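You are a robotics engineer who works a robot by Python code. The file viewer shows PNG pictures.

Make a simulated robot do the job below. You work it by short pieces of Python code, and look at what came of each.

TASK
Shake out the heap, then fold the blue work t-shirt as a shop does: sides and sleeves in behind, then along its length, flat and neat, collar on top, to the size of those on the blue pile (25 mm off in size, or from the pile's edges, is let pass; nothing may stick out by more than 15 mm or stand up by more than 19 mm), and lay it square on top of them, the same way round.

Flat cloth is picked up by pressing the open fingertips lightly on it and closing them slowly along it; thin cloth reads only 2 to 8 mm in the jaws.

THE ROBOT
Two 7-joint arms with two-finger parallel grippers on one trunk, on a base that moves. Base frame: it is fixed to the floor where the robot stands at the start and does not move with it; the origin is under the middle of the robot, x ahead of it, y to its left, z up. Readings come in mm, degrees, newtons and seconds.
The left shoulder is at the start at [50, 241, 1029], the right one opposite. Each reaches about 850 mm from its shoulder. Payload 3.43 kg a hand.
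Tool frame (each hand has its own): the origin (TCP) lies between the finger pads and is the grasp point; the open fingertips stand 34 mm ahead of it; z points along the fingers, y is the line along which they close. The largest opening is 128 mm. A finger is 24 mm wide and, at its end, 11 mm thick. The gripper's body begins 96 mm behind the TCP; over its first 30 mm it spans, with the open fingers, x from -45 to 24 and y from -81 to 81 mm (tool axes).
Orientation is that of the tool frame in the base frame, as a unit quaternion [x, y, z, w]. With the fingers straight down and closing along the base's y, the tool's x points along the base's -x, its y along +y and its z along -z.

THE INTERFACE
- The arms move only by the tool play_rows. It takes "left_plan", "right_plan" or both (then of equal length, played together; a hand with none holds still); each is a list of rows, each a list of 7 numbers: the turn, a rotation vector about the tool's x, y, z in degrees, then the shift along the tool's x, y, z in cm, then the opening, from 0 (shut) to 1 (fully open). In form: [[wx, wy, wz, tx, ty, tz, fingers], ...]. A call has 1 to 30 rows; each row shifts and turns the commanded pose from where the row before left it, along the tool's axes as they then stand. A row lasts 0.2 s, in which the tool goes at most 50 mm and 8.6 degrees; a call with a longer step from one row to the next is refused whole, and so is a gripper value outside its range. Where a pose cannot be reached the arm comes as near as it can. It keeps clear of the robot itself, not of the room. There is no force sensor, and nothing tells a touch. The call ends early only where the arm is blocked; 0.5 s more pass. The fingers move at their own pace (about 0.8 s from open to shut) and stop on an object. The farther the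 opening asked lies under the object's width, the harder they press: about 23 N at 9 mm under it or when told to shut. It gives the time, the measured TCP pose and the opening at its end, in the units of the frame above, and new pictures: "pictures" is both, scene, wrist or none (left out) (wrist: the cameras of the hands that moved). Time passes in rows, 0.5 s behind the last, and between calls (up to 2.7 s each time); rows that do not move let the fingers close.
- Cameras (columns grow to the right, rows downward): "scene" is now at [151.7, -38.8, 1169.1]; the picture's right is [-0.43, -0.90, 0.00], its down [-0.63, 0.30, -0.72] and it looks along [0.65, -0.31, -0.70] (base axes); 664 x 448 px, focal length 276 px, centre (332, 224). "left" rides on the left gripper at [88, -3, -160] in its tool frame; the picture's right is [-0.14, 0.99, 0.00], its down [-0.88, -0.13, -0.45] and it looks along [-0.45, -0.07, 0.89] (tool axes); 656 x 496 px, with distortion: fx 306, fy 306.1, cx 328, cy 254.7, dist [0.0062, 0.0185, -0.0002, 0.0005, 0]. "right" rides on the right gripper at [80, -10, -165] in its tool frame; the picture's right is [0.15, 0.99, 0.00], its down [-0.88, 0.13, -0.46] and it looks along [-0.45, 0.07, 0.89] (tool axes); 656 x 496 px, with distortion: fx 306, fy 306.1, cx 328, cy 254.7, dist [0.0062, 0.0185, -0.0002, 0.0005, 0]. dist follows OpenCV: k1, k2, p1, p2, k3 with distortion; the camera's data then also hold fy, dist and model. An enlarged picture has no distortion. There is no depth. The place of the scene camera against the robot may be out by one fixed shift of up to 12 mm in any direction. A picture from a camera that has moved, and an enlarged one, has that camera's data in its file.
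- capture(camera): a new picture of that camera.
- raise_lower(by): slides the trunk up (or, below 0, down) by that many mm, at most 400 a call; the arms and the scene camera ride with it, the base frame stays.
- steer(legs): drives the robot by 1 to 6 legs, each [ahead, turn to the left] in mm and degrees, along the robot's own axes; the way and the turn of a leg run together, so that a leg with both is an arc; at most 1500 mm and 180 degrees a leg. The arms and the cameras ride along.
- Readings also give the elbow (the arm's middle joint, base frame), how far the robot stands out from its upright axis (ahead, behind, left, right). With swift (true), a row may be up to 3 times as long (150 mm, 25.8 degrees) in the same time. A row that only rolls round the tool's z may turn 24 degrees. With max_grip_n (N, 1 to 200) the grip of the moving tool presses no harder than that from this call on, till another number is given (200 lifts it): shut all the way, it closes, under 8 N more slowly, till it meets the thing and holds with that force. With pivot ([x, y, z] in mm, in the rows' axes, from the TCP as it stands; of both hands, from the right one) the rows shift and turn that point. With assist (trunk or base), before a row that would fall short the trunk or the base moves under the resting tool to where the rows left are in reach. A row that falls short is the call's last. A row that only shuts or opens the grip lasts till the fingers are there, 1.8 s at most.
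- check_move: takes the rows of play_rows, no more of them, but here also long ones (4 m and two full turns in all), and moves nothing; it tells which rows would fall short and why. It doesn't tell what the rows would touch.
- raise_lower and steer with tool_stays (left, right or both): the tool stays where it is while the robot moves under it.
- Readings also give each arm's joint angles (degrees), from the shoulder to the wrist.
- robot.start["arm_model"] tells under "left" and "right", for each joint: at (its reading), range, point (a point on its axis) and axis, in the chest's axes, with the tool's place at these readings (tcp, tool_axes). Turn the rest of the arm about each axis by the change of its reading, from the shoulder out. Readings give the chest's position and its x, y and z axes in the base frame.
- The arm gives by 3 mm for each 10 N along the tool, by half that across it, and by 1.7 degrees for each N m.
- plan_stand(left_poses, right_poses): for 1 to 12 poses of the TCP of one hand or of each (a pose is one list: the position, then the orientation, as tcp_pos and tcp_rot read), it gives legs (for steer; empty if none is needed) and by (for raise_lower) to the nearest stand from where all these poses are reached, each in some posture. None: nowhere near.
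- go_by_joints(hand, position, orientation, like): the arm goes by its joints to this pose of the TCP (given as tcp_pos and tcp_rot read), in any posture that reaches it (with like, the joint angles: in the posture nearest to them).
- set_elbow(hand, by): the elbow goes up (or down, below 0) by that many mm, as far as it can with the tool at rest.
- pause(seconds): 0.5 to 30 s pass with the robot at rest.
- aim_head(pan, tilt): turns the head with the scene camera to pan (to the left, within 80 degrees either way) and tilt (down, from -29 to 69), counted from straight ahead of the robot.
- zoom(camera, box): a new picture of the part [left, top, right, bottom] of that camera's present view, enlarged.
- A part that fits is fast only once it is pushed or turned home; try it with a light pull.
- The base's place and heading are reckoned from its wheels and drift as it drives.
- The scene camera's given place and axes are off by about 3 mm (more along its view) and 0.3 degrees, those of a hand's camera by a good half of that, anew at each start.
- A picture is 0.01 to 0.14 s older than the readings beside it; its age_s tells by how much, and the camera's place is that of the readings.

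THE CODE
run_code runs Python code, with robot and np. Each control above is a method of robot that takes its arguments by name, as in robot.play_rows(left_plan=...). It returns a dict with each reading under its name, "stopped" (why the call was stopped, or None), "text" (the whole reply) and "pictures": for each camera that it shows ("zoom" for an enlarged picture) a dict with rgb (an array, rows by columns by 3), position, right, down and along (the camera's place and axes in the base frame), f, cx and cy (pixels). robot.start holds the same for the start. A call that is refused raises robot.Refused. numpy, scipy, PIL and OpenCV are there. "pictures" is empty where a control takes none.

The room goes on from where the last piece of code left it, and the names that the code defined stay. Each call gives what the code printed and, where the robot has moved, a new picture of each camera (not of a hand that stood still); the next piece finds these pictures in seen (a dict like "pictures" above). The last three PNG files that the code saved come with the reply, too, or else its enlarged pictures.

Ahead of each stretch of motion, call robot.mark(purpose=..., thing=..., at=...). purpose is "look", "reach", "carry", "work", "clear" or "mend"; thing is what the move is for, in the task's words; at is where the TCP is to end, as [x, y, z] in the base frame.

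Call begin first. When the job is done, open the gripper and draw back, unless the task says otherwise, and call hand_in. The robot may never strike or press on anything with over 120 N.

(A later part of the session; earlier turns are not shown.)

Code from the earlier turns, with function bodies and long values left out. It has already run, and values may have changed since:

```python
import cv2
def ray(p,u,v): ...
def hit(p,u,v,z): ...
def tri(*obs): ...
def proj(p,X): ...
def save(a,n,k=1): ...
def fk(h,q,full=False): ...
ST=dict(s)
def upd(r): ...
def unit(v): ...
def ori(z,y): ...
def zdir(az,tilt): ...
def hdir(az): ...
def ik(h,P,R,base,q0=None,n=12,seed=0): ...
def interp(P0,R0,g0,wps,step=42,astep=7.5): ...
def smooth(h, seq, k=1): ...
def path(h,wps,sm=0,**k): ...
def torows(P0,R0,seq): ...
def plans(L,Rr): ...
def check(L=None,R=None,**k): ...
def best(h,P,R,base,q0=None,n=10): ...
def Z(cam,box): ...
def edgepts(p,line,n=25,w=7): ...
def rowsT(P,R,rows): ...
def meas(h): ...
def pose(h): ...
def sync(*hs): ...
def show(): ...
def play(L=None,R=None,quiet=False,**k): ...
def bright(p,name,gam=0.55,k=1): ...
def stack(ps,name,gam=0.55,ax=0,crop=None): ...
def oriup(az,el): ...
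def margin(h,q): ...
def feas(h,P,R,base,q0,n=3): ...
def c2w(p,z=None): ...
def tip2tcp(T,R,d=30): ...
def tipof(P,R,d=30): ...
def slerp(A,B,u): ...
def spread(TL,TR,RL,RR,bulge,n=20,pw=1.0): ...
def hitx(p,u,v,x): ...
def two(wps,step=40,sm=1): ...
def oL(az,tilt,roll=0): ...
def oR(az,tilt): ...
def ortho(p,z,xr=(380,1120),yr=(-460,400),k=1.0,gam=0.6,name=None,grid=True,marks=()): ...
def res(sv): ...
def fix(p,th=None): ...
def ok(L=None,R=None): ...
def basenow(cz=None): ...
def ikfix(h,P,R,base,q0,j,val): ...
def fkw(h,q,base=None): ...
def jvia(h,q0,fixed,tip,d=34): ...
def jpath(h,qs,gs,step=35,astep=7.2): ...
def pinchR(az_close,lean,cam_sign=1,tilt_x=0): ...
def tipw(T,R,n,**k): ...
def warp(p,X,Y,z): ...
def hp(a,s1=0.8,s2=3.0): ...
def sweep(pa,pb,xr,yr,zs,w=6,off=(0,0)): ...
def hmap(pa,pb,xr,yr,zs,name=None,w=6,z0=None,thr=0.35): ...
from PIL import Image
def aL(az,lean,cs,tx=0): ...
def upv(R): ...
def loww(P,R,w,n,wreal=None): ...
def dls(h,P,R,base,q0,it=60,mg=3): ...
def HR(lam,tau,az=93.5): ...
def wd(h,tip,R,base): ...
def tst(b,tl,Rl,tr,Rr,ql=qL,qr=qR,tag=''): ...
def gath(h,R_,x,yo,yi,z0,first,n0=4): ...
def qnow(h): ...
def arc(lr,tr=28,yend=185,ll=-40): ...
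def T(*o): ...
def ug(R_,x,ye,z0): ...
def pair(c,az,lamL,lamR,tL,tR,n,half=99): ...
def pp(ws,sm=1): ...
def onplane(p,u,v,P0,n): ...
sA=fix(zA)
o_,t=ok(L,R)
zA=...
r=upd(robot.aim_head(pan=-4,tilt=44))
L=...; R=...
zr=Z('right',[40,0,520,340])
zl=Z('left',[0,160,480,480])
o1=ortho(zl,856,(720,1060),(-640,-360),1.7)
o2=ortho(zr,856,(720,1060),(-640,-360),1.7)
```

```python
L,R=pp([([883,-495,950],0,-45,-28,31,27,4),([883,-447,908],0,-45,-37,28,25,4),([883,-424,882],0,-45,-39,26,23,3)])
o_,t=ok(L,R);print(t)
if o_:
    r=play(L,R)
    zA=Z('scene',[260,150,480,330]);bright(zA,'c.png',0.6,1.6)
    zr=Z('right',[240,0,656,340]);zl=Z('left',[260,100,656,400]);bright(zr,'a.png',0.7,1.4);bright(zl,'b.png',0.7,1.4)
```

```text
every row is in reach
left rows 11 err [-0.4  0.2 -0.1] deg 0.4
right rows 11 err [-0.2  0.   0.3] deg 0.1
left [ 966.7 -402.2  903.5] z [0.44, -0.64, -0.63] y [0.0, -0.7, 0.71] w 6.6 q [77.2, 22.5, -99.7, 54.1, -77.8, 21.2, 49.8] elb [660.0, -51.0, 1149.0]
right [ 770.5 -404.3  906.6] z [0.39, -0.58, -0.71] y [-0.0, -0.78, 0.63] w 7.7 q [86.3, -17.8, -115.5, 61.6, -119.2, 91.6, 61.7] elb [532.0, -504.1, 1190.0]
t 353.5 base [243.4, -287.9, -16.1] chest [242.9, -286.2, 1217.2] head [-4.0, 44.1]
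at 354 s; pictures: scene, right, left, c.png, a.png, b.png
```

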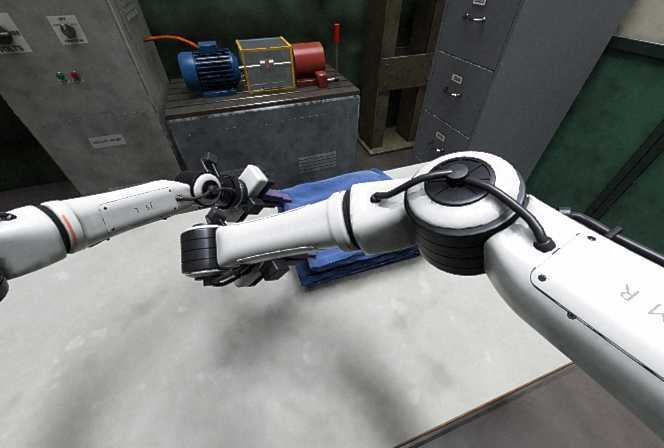

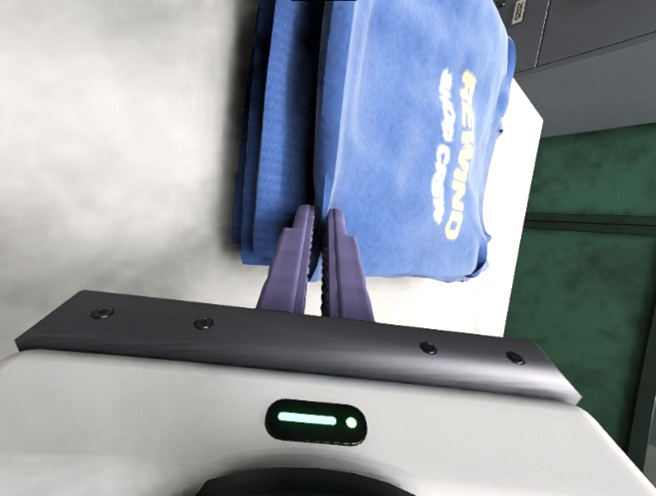

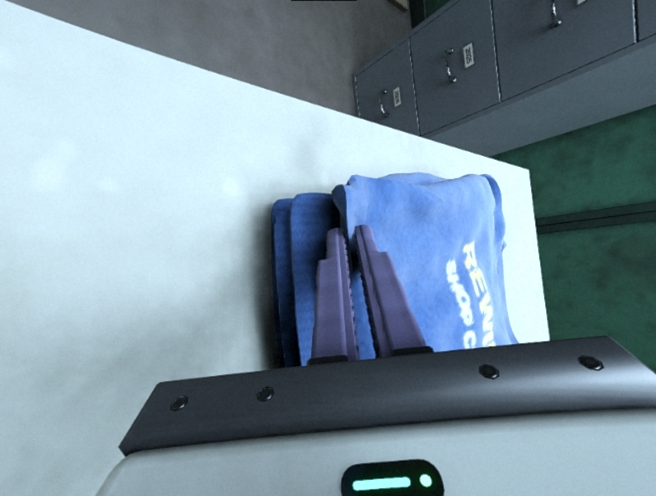

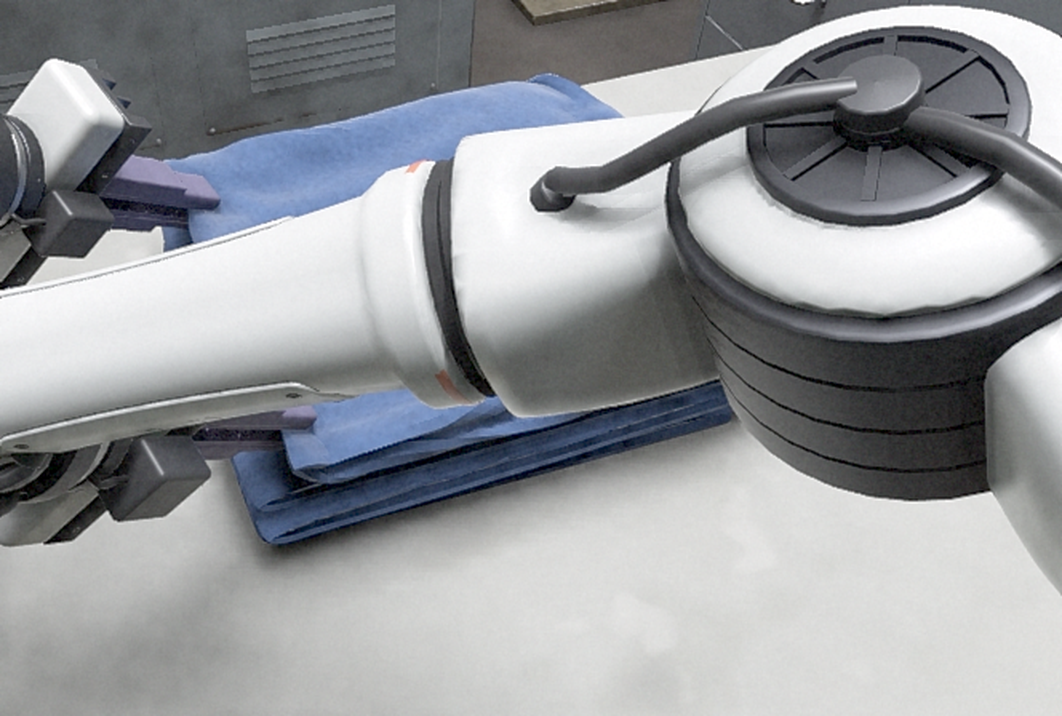

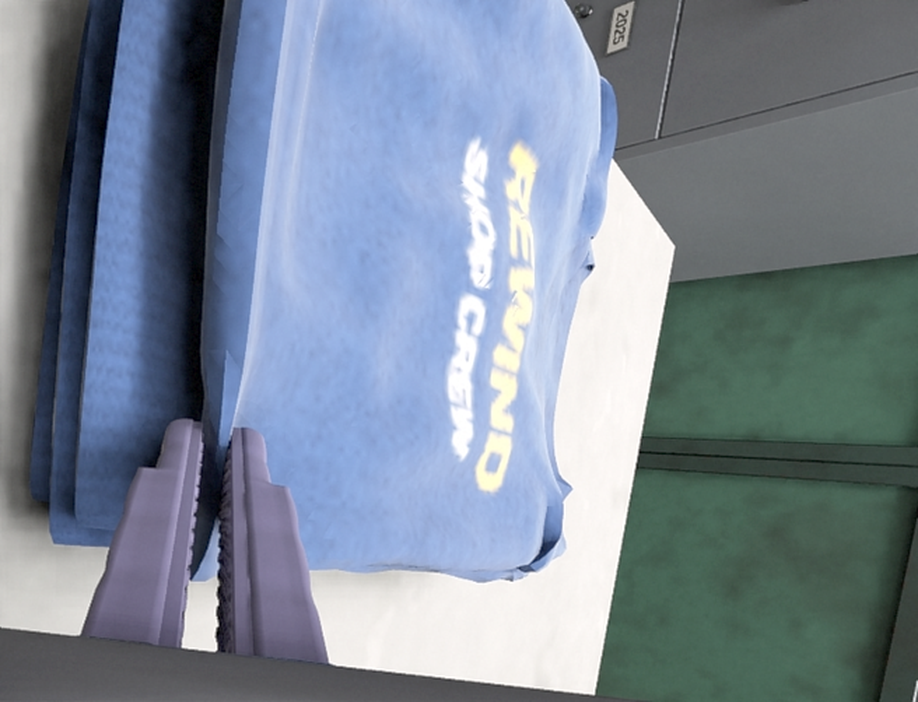

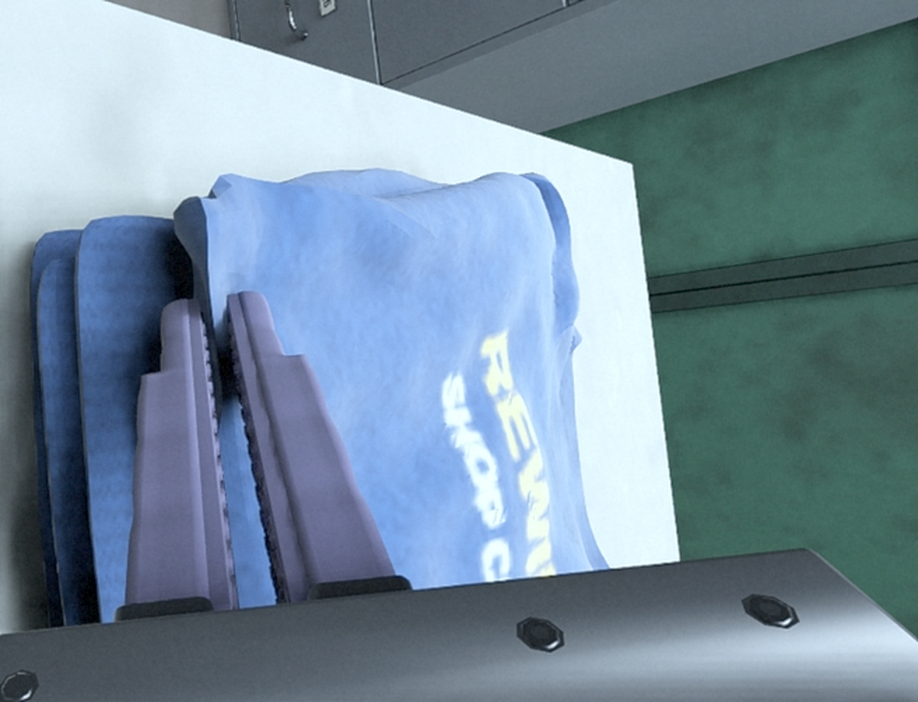

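```python
k=1.4
print('far neck',T((zl,k,581,340),(zr,k,594,267)))
print('far ear',T((zl,k,535,175),(zr,k,606,78)))
print('R of REWIND',T((zl,k,500,333),(zr,k,528,145)),'S',T((zl,k,455,374),(zr,k,478,140)))
print('near neck',[hit(zr,571/k,488/k,z).round() for z in(860,870,880)])
print('near sh',[hit(zr,562/k,555/k,z).round() for z in(870,880,890)])
print('near edge',[[hit(zr,u/k,v/k,z).round() for z in(870,885)] for u,v in((330,572),(420,570),(490,581))])
print('far edge',[[hit(zl,u/k,v/k,z).round() for z in(870,885)] for u,v in((225,175),(360,168),(500,172))])
print('U crest',[hit(zl,183/k,205/k,z).round() for z in(880,895)],[hit(zr,205/k,250/k,z).round() for z in(880,895)],[hit(zr,197/k,578/k,z).round() for z in(880,895)])
print('pile',hit(zl,80/k,260/k,850).round(),hit(zr,88/k,350/k,850).round())
H,X,Y=hmap(zl,zr,(730,1060),(-790,-380),list(np.arange(852,926,1.5)),'h.png',z0=(856,926))
```

```text
far neck (array([ 954., -752.,  870.]), [1.1, 1.1])
far ear (array([1052., -705.,  874.]), [0.6, 0.6])
R of REWIND (array([ 967., -609.,  883.]), [1.8, 1.8]) S (array([ 952., -568.,  879.]), [2.0, 2.0])
near neck [array([ 806., -802.,  860.]), array([ 805., -774.,  870.]), array([ 803., -746.,  880.])]
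near sh [array([ 756., -779.,  870.]), array([ 757., -751.,  880.]), array([ 758., -723.,  890.])]
near edge [[array([ 742., -513.,  870.]), array([ 745., -493.,  885.])], [array([ 744., -588.,  870.]), array([ 747., -562.,  885.])], [array([ 737., -671.,  870.]), array([ 741., -638.,  885.])]]
far edge [[array([1034., -449.,  870.]), array([1029., -433.,  885.])], [array([1043., -532.,  870.]), array([1037., -508.,  885.])], [array([1052., -667.,  870.]), array([1045., -631.,  885.])]]
U crest [array([1020., -418.,  880.]), array([1016., -403.,  895.])] [array([ 848., -413.,  880.]), array([ 841., -401.,  895.])] [array([ 742., -428.,  880.]), array([ 745., -415.,  895.])]
pile [1009. -400.  850.] [ 813. -393.  850.]
offset 6.0 score 0.81 valid 0.45
at 354 s; pictures: h.png
```

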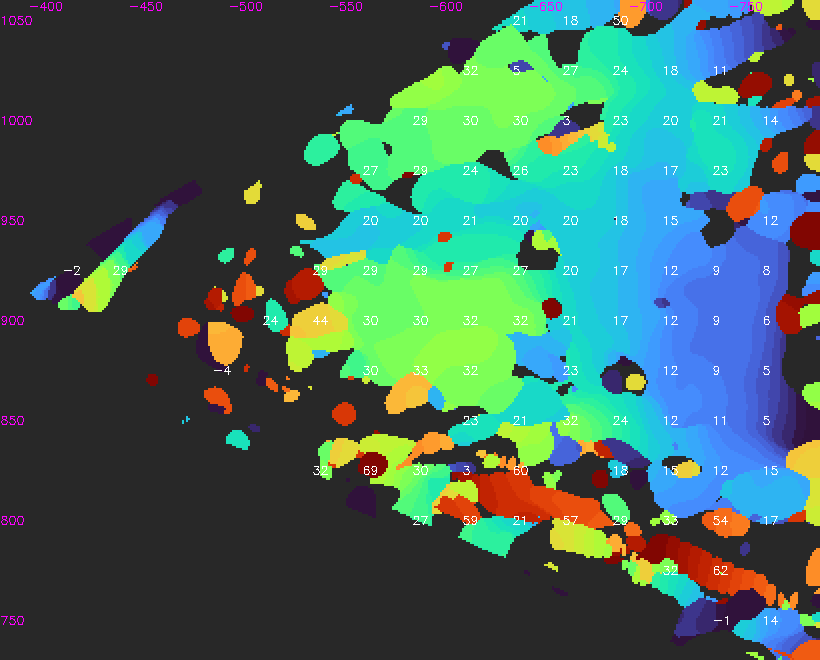

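```python
RLf=HR(-45,26,90);RRf=HR(-37,23,90)
pl0=np.array([982,-415,876.]);pr0=np.array([784,-415,876.])
lowL=pl0-upv(RLf)*3.3;lowR=pr0-upv(RRf)*3.8
RR4=HR(-24,22,90)
wl=[tipw(pl0,RLf,3),loww(lowL+[0,1,-1],RLf,32,4),loww(lowL+[0,22,-2],RLf,34,3),loww(lowL+[0,50,3],RLf,36,3),tipw([965,-365,925],HR(-32,24,90),2,g=36/128),tipw([925,-470,1020],HR(-15,20,90),5,g=36/128)]
wr=[tipw(pr0,RRf,3),loww(lowR+[0,1,-1],RRf,32,4),loww(lowR+[0,22,-1],HR(-30,22,90),34,3),loww(lowR+[0,48,6],HR(-20,22,90),36,3),tipw([775,-385,925],HR(-15,20,90),2,g=36/128),tipw([745,-560,1020],HR(0,18,90),5,g=36/128)]
L=path('left',wl);R=path('right',wr);o_,t=ok(L,R);print(t)
if o_:
    r=play(L[:3],R[:3],quiet=True)
    robot.mark(purpose='clear',thing='folded t-shirt on the pile',at=[float(v) for v in R[-1][0]])
    r=play(L[3:],R[3:])
    zr=Z('right',[130,0,600,300]);zl=Z('left',[200,80,656,380])
    o1=ortho(zl,880,(700,1100),(-800,-340),2,name='a.png');o2=ortho(zr,880,(700,1100),(-800,-340),2,name='b.png')
    zA=Z('scene',[260,150,480,330]);bright(zA,'c.png',0.6,1.6)
```

```text
every row is in reach
left rows 17 err [ 0.1  0.  -0.2] deg 0.2
right rows 17 err [-0.6 -0.1  0.8] deg 0.2
left [ 913.5 -461.7 1050.7] z [0.34, -0.25, -0.91] y [0.0, -0.97, 0.26] w 35.5 q [101.4, 0.7, -107.4, 42.1, -78.5, 64.0, 60.2] elb [647.0, -168.0, 1272.0]
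right [ 733.9 -560.1 1053.1] z [0.31, 0.0, -0.95] y [0.0, -1.0, -0.0] w 35.7 q [94.1, 34.2, -84.6, 94.9, -98.4, 84.5, 44.8] elb [437.0, -757.0, 1238.0]
t 358.8 base [243.4, -287.9, -16.1] chest [242.8, -286.6, 1216.6] head [-4.0, 44.1]
at 359 s; pictures: scene, right, left, a.png, b.png, c.png
```

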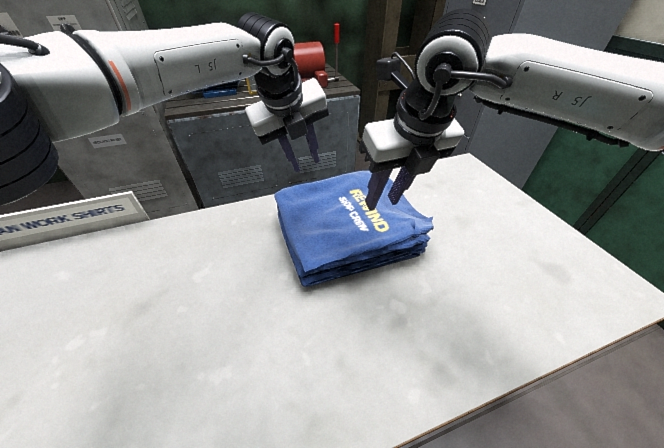

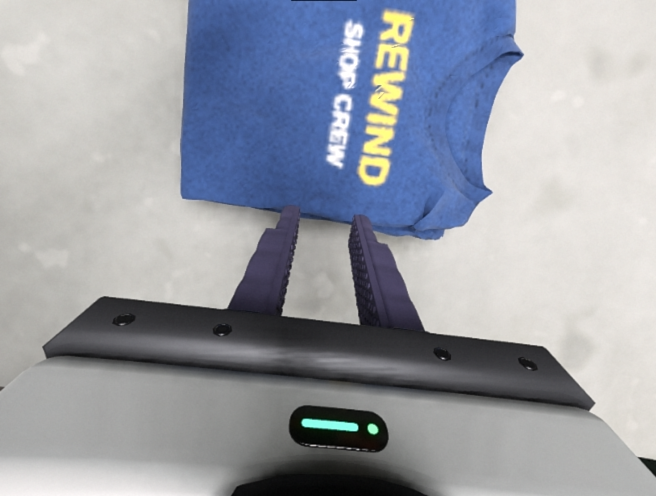

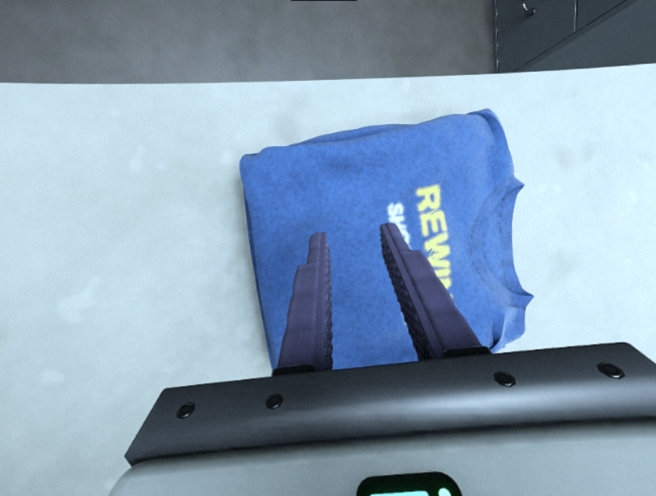

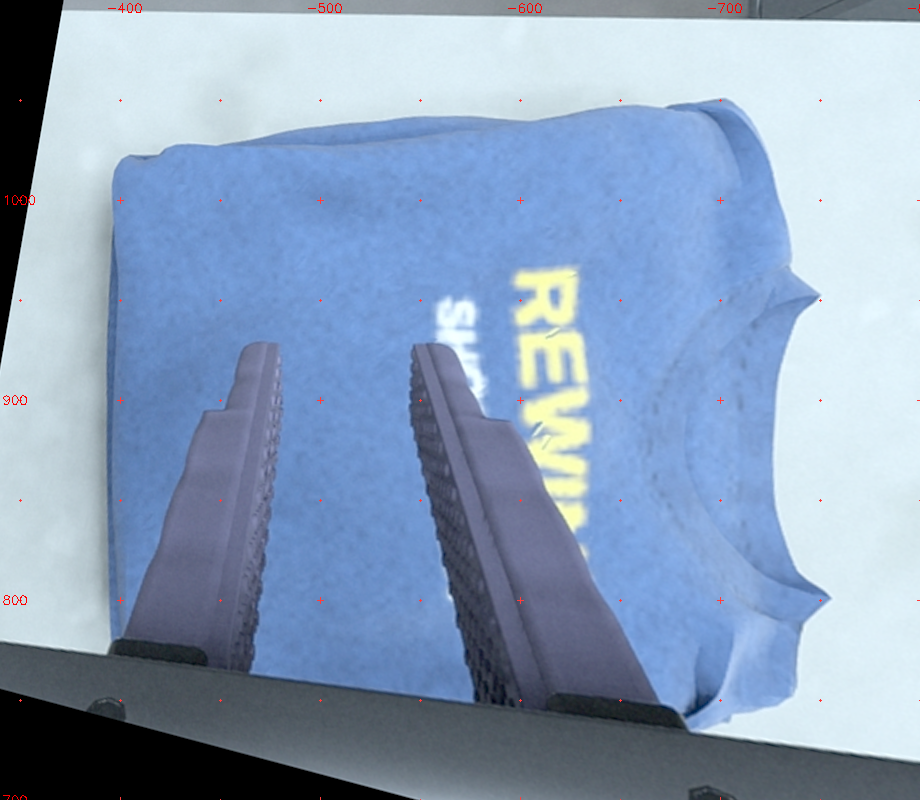

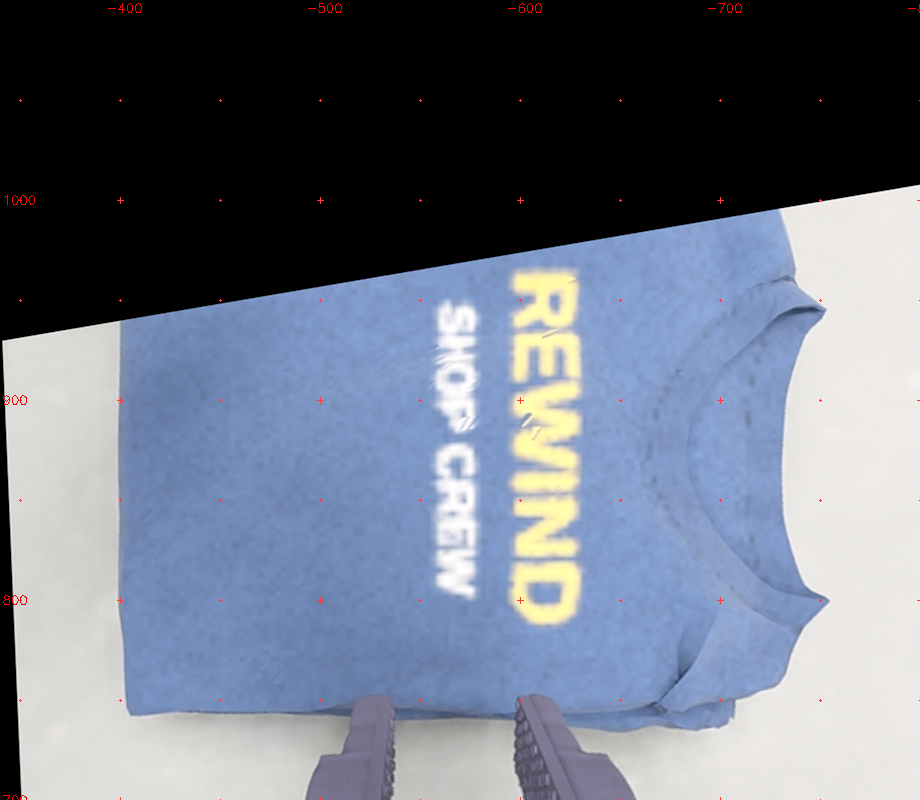

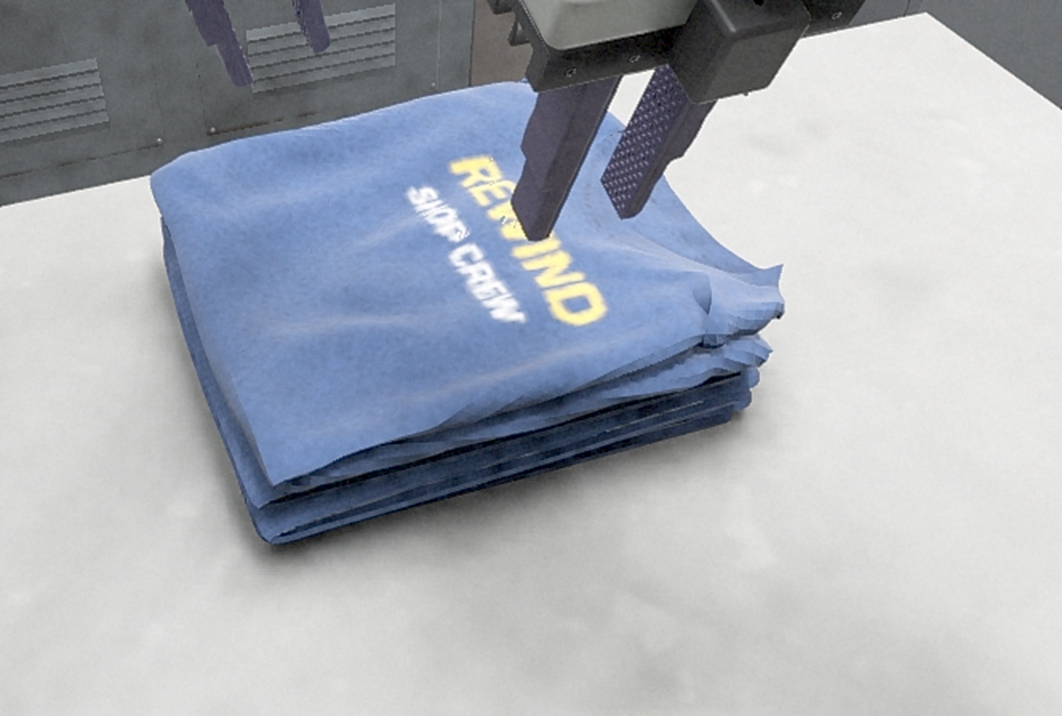

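```python
H,X,Y=hmap(zl,zr,(720,1060),(-790,-380),list(np.arange(852,926,1.5)),'h.png',z0=(856,916))
H2,X,Y=hmap(fix(zA),zl,(720,1060),(-790,-380),list(np.arange(852,926,1.5)),'a.png',z0=(856,916))
z1=Z('left',[400,90,550,210]);z2=Z('right',[390,150,520,260]);z3=Z('scene',[385,200,445,260])
im=np.hstack([cv2.resize((255*(z['rgb']/255.)**0.65).astype(np.uint8),(620,500)) for z in(z1,z2,z3)]);Image.fromarray(im).save('b.png')
```

```text
offset 1.5 score 0.90 valid 0.51
offset 0.0 score 0.74 valid 0.57
at 359 s; pictures: h.png, a.png, b.png
```

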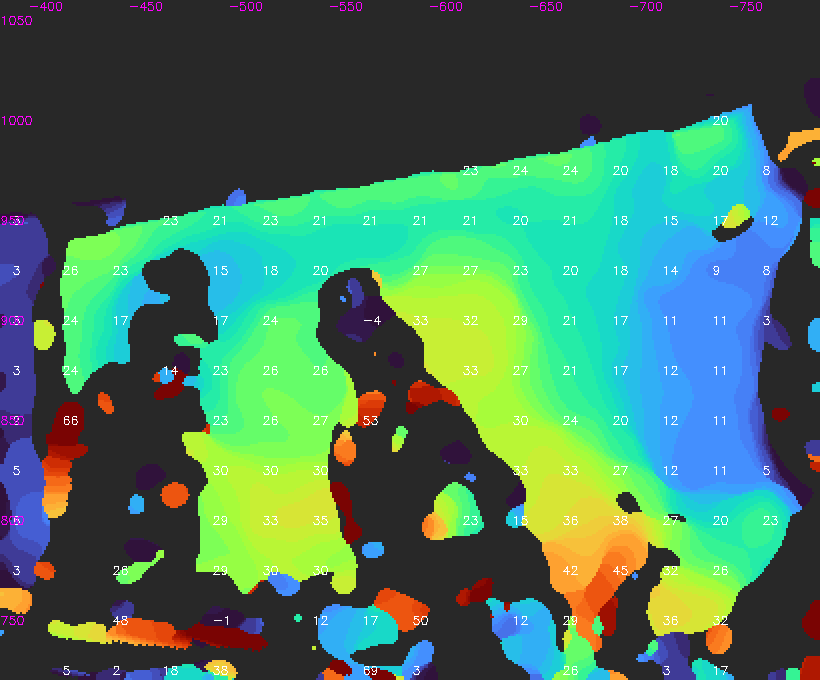

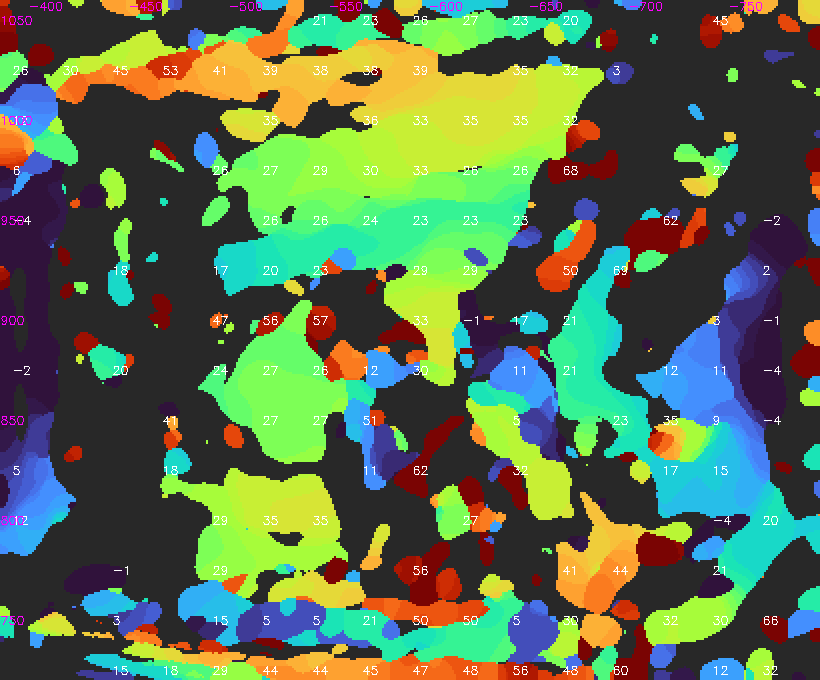

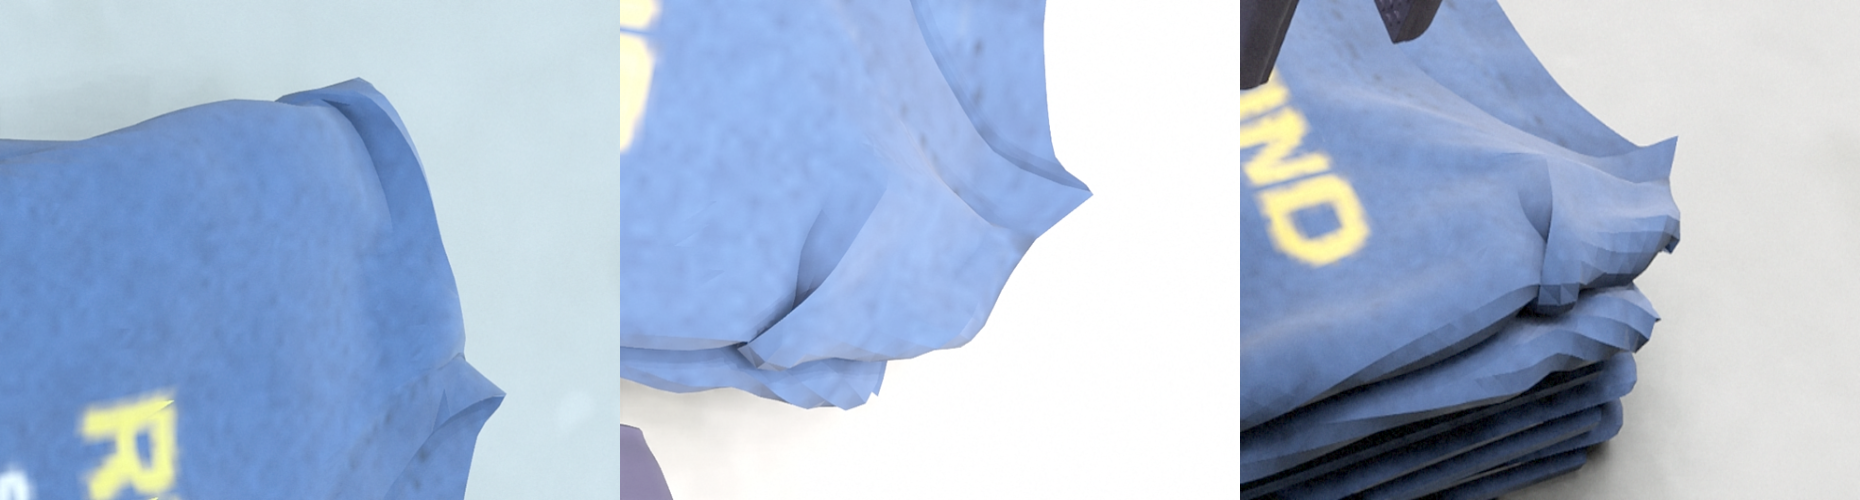

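```python
ql0=qnow('left');qr0=qnow('right')
for by,th in((-600,0),(-640,0),(-660,3)):
    b=(237,by,th,1217)
    tst(b,[880,-722,858],HR(4,24,90),[800,-830,960],HR(35,25,90),ql0,qr0,'pinch')
    tst(b,[880,-660,1010],HR(-40,25,90),[965,-700,868],HR(40,30,90),ql0,qr0,'far  ')
    tst(b,[880,-660,1010],HR(-40,25,90),[800,-705,868],HR(40,15,90),ql0,qr0,'near ')
    tst(b,[1030,-450,890],HR(-15,38,90),[1030,-690,885],HR(15,38,90),ql0,qr0,'iron ')
    print()
```

```text
pinch (237, -600, 0, 1217) L 25 625 [  76  -20  -90   34 -124   69   59] R 0 423 [ 71  66 -76 100 -82  48  35]
far   (237, -600, 0, 1217) L 0 500 [  96   20 -104   78  -84   34   66] R 0 569 [ 65  25 -71  51 -84  39  19]
near  (237, -600, 0, 1217) L 0 500 [  96   20 -104   78  -84   34   66] R 0 469 [ 63  46 -77  87 -83  46  34]
iron  (237, -600, 0, 1217) L 0 591 [  84   14 -107   38  -84   33   31] R 0 598 [  76    6  -82   31 -110   41   34]

pinch (237, -640, 0, 1217) L 1 602 [  77  -20  -90   29 -122   70   55] R 0 413 [ 72  62 -77 103 -89  48  44]
far   (237, -640, 0, 1217) L 0 490 [  96   27 -103   81  -82   35   62] R 0 570 [ 65  20 -72  50 -88  38  25]
near  (237, -640, 0, 1217) L 0 490 [  96   27 -103   81  -82   35   62] R 0 468 [ 63  41 -78  88 -89  45  41]
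iron  (237, -640, 0, 1217) L 0 589 [  83   19 -106   38  -81   33   25] R 0 606 [  76   -2  -82   23 -110   40   34]

pinch (237, -660, 3, 1217) L 3 602 [  77  -20  -90   31 -122   69   53] R 0 397 [ 72  65 -78 107 -92  46  49]
far   (237, -660, 3, 1217) L 0 499 [  94   25 -101   78  -79   37   56] R 0 559 [ 65  24 -74  55 -91  36  32]
near  (237, -660, 3, 1217) L 0 499 [  94   25 -101   78  -79   37   56] R 0 456 [ 63  44 -79  91 -92  43  47]
iron  (237, -660, 3, 1217) L 0 602 [  81   12 -100   27  -76   36   13] R 0 598 [  76    3  -84   31 -114   42   43]
at 359 s; pictures: none, as the robot has not moved
```

```python
robot.mark(purpose='mend',thing='narrow the folded t-shirt on the pile',at=[868.,-715.,890.])
r=upd(robot.steer(legs=[[-85,-14],[0,-49]]));print(r['stopped'],ST['robot x, y, heading'])
bx,by,th=ST['robot x, y, heading'];d=(-650-by)/np.sin(np.radians(th));xe=bx+d*np.cos(np.radians(th));print(d,xe)
if not r['stopped'] and 300<d<450 and 215<xe<244:
    r=upd(robot.steer(legs=[[round(d),0],[0,round(-5-th)]]));print(r['stopped'])
sync();show()
```

```text
None [166.9, -253.7, -79.9]
402.5380598672015 237.49178168633142
STOPPED: stopped in leg 2: the robot was blocked (the scanner: something stands in the base's way); the commanded pose is now the measured one
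stopped in leg 2: the robot was blocked (the scanner: something stands in the base's way); the commanded pose is now the measured one
left [  407.6 -1315.4  1050.5] z [-0.05, -0.42, -0.91] y [-0.85, -0.46, 0.26] w 35.5 q [101.4, 0.7, -107.3, 42.1, -78.6, 63.9, 60.2] elb [538.0, -940.0, 1272.0]
right [  235.3 -1204.7  1052.6] z [0.15, -0.27, -0.95] y [-0.88, -0.48, -0.0] w 35.7 q [94.1, 34.1, -84.7, 94.9, -98.5, 84.5, 44.9] elb [-80.0, -1039.0, 1238.0]
t 367.0 base [239.8, -645.1, -77.5] chest [239.7, -642.7, 1216.6] head [-4.0, 44.1]
at 367 s; pictures: scene, right, left
```

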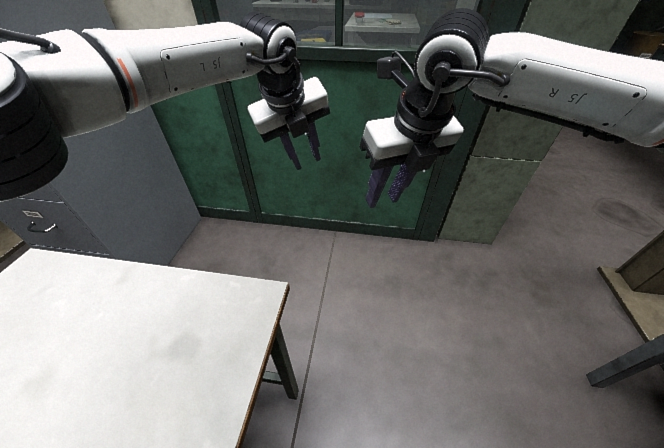

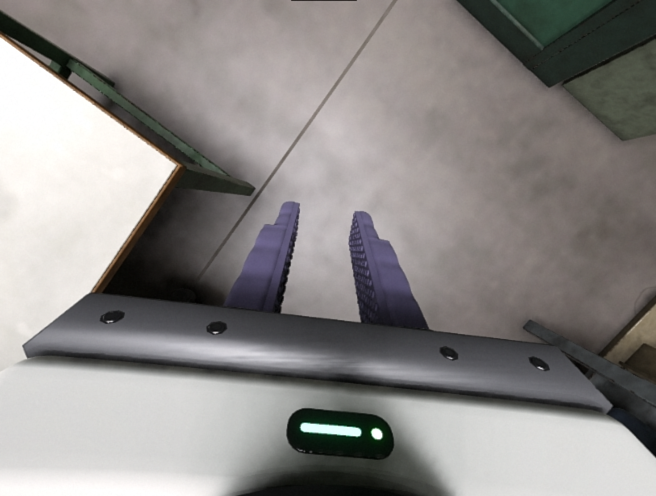

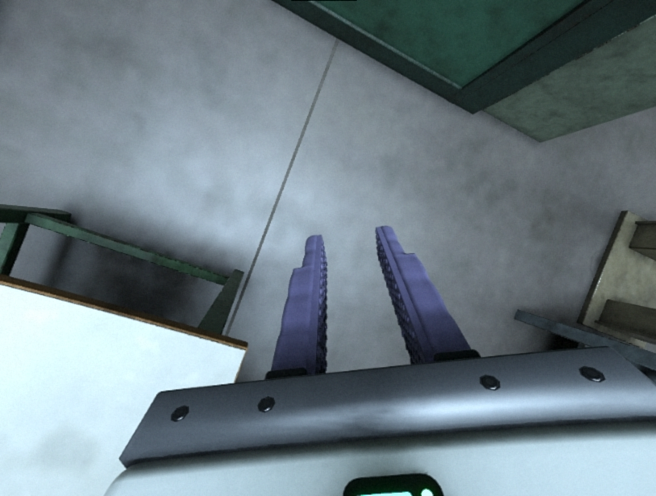

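```python
r=upd(robot.steer(legs=[[-78,0],[0,70],[24,0]]));print(r['stopped']);sync();show()
r=upd(robot.aim_head(pan=5,tilt=47))
```

```text
None
left [ 934.9 -652.5 1050.2] z [0.37, -0.2, -0.91] y [0.13, -0.96, 0.26] w 35.5 q [101.4, 0.7, -107.3, 42.2, -78.6, 63.9, 60.3] elb [630.0, -397.0, 1272.0]
right [ 770.5 -773.8 1052. ] z [0.3, 0.04, -0.95] y [0.14, -0.99, -0.0] w 35.7 q [94.1, 34.0, -84.6, 94.8, -98.6, 84.5, 44.9] elb [503.0, -1009.0, 1237.0]
t 371.8 base [246.4, -566.9, -8.2] chest [246.9, -569.4, 1216.6] head [-4.0, 44.1]
at 373 s; pictures: scene, right, left
```

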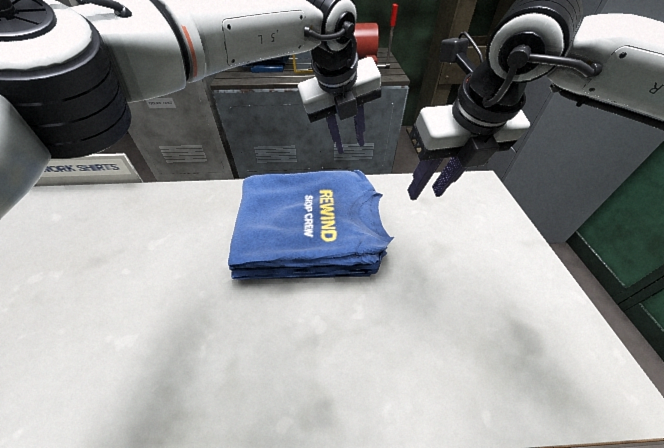

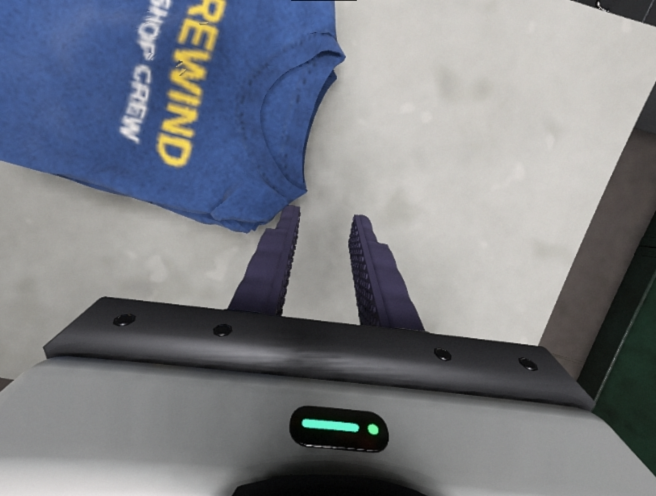

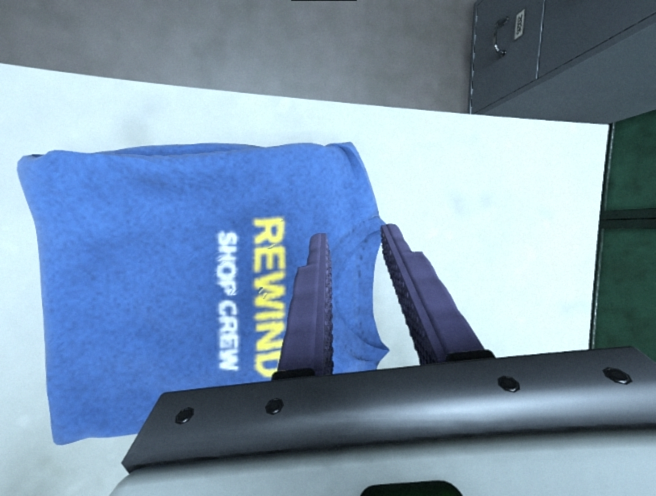

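```python
zl=Z('left',[0,110,430,460]);zr=Z('right',[60,0,400,260]);zA=Z('scene',[215,160,405,290])
o1=ortho(zl,878,(700,1080),(-800,-360),2,name='a.png');o2=ortho(zr,878,(700,1080),(-800,-560),2)
bright(zA,'c.png',0.6,1.7);print(zl['position'],zr['position'])
H,X,Y=hmap(zl,zr,(720,1060),(-790,-560),list(np.arange(846,926,1.5)),'h.png',z0=(856,916))
hh=np.array(Image.open('h.png'));hh=cv2.resize(hh,(int(hh.shape[1]*760/hh.shape[0]),760))
Image.fromarray(np.hstack([o2,hh])).save('b.png');Image.open('a.png').save('a.png');Image.open('c.png').save('c.png')
```

```text
[ 958.8 -596.  1224.2] [ 792.2 -761.7 1234.3]
offset 0.0 score 0.87 valid 0.46
at 373 s; pictures: b.png, a.png, c.png
```

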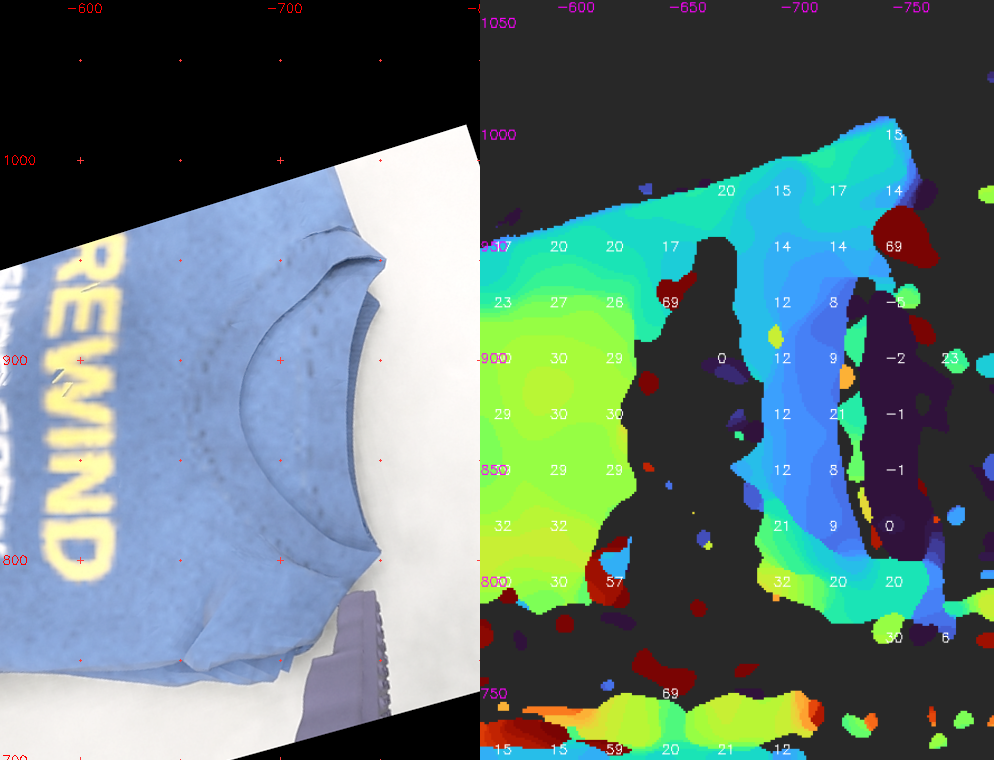

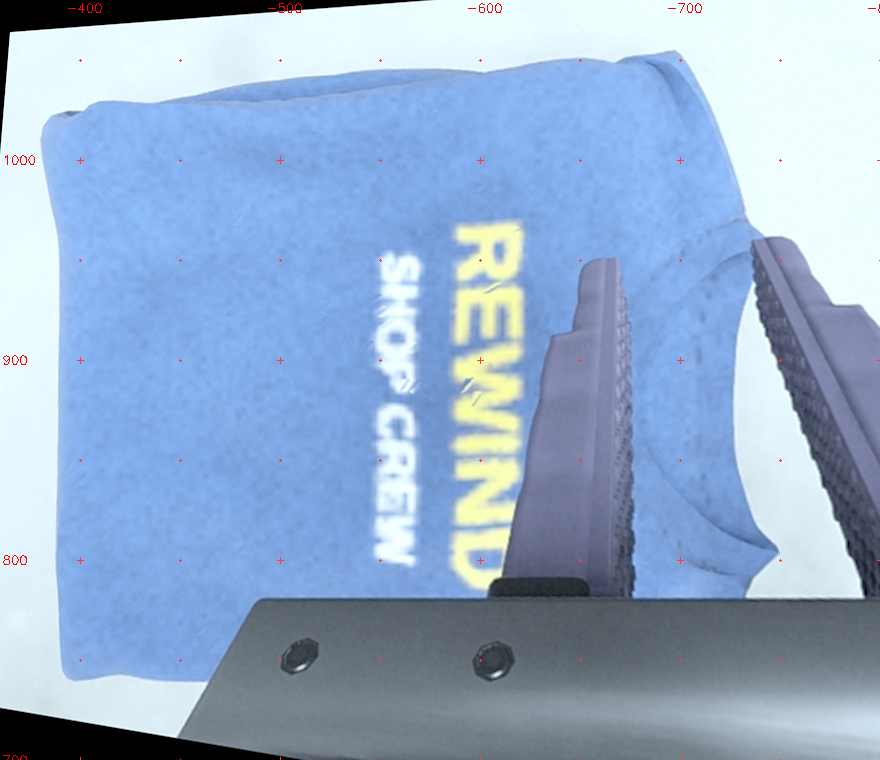

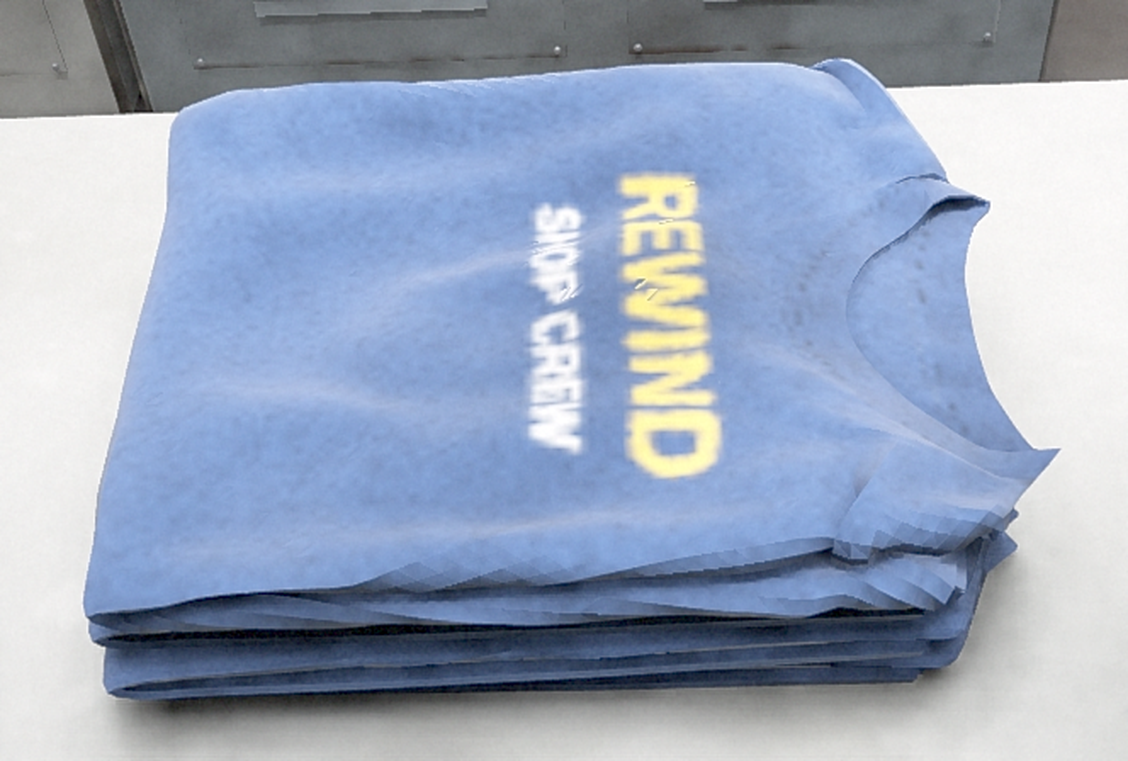

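```python
for lam,tau in((3,24),(2,28),(0,30),(-4,28)):
    R_=HR(lam,tau,90)
    wl=[tipw([885,-715,930],R_,4,g=32/128),tipw([882,-723,872],R_,2),tipw([882,-723,860],R_,2),tipw([882,-714,860],R_,6,g=0),tipw([882,-712,885],R_,2),tipw([884,-690,940],HR(-20,26,90),3),tipw([886,-640,1000],HR(-42,24,90),4)]
    wr=[tipw([790,-850,1000],HR(25,22,90),6,g=36/128),tipw([800,-870,980],HR(35,25,90),17)]
    print(lam,tau,'%.0f'%wd('left',[882,-723,860],R_,basenow()),ok(path('left',wl),path('right',wr))[1][:200])
```

```text
3 24 605 left hand would fall short: row 6, 7, 8 (row 6: the arm would meet the robot's body; short by 20.0 mm and 0.0 degrees; another posture of the arm reaches the last pose; with assist the robot looks for
2 28 591 every row is in reach
0 30 581 every row is in reach
-4 28 575 every row is in reach
at 373 s; pictures: scene
```

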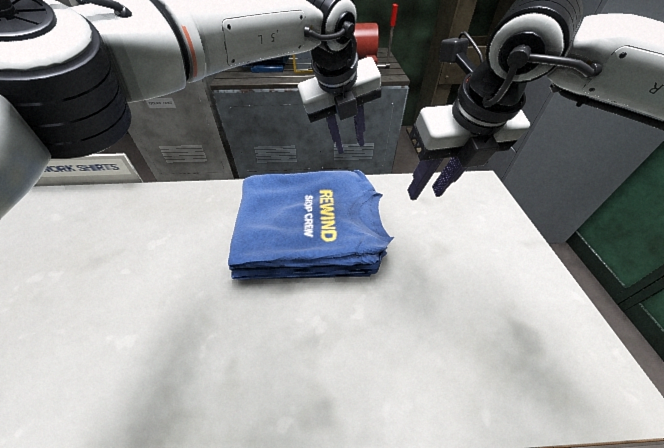

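```python
RcL=HR(2,28,90)
wl=[tipw([890,-715,930],RcL,4,g=32/128),tipw([884,-723,872],RcL,2),tipw([884,-723,860.5],RcL,2),tipw([884,-714,860.5],RcL,6,g=0),tipw([884,-714,861],RcL,2),tipw([884,-712,890],RcL,3)]
wr=[tipw([790,-850,1000],HR(22,22,90),5,g=36/128),tipw([815,-860,945],HR(42,25,90),8)]
L=path('left',wl);R=path('right',wr);o_,t=ok(L,R);print(t)
if o_:
    robot.mark(purpose='mend',thing='lift the collar to reach the side flaps',at=[float(v) for v in L[-1][0]])
    r=play(L,R)
    zr=Z('right',[100,0,520,320]);zl=Z('left',[120,60,540,380]);zA=Z('scene',[270,150,460,290])
    bright(zr,'a.png',0.6,1.5);bright(zl,'b.png',0.7,1.3);bright(zA,'c.png',0.6,1.4)
```

```text
every row is in reach
left rows 19 err [-0.6 -0.2  0.8] deg 0.1
right rows 19 err [-0.4  0.2  0.5] deg 0.2
left [ 867.4 -713.2  920.8] z [0.47, 0.03, -0.88] y [0.0, -1.0, -0.03] w 2.0 q [91.2, -13.8, -116.8, 45.0, -98.4, 63.6, 74.2] elb [611.0, -471.0, 1214.0]
right [ 800.2 -880.4  968.4] z [0.42, 0.61, -0.67] y [0.0, -0.74, -0.67] w 35.7 q [66.0, 54.3, -69.8, 79.3, -67.0, 54.3, 11.2] elb [406.0, -1080.0, 1144.0]
t 377.1 base [246.5, -567.0, -8.2] chest [246.4, -569.4, 1217.0] head [5.0, 47.0]
at 377 s; pictures: scene, right, left, a.png, b.png, c.png
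```

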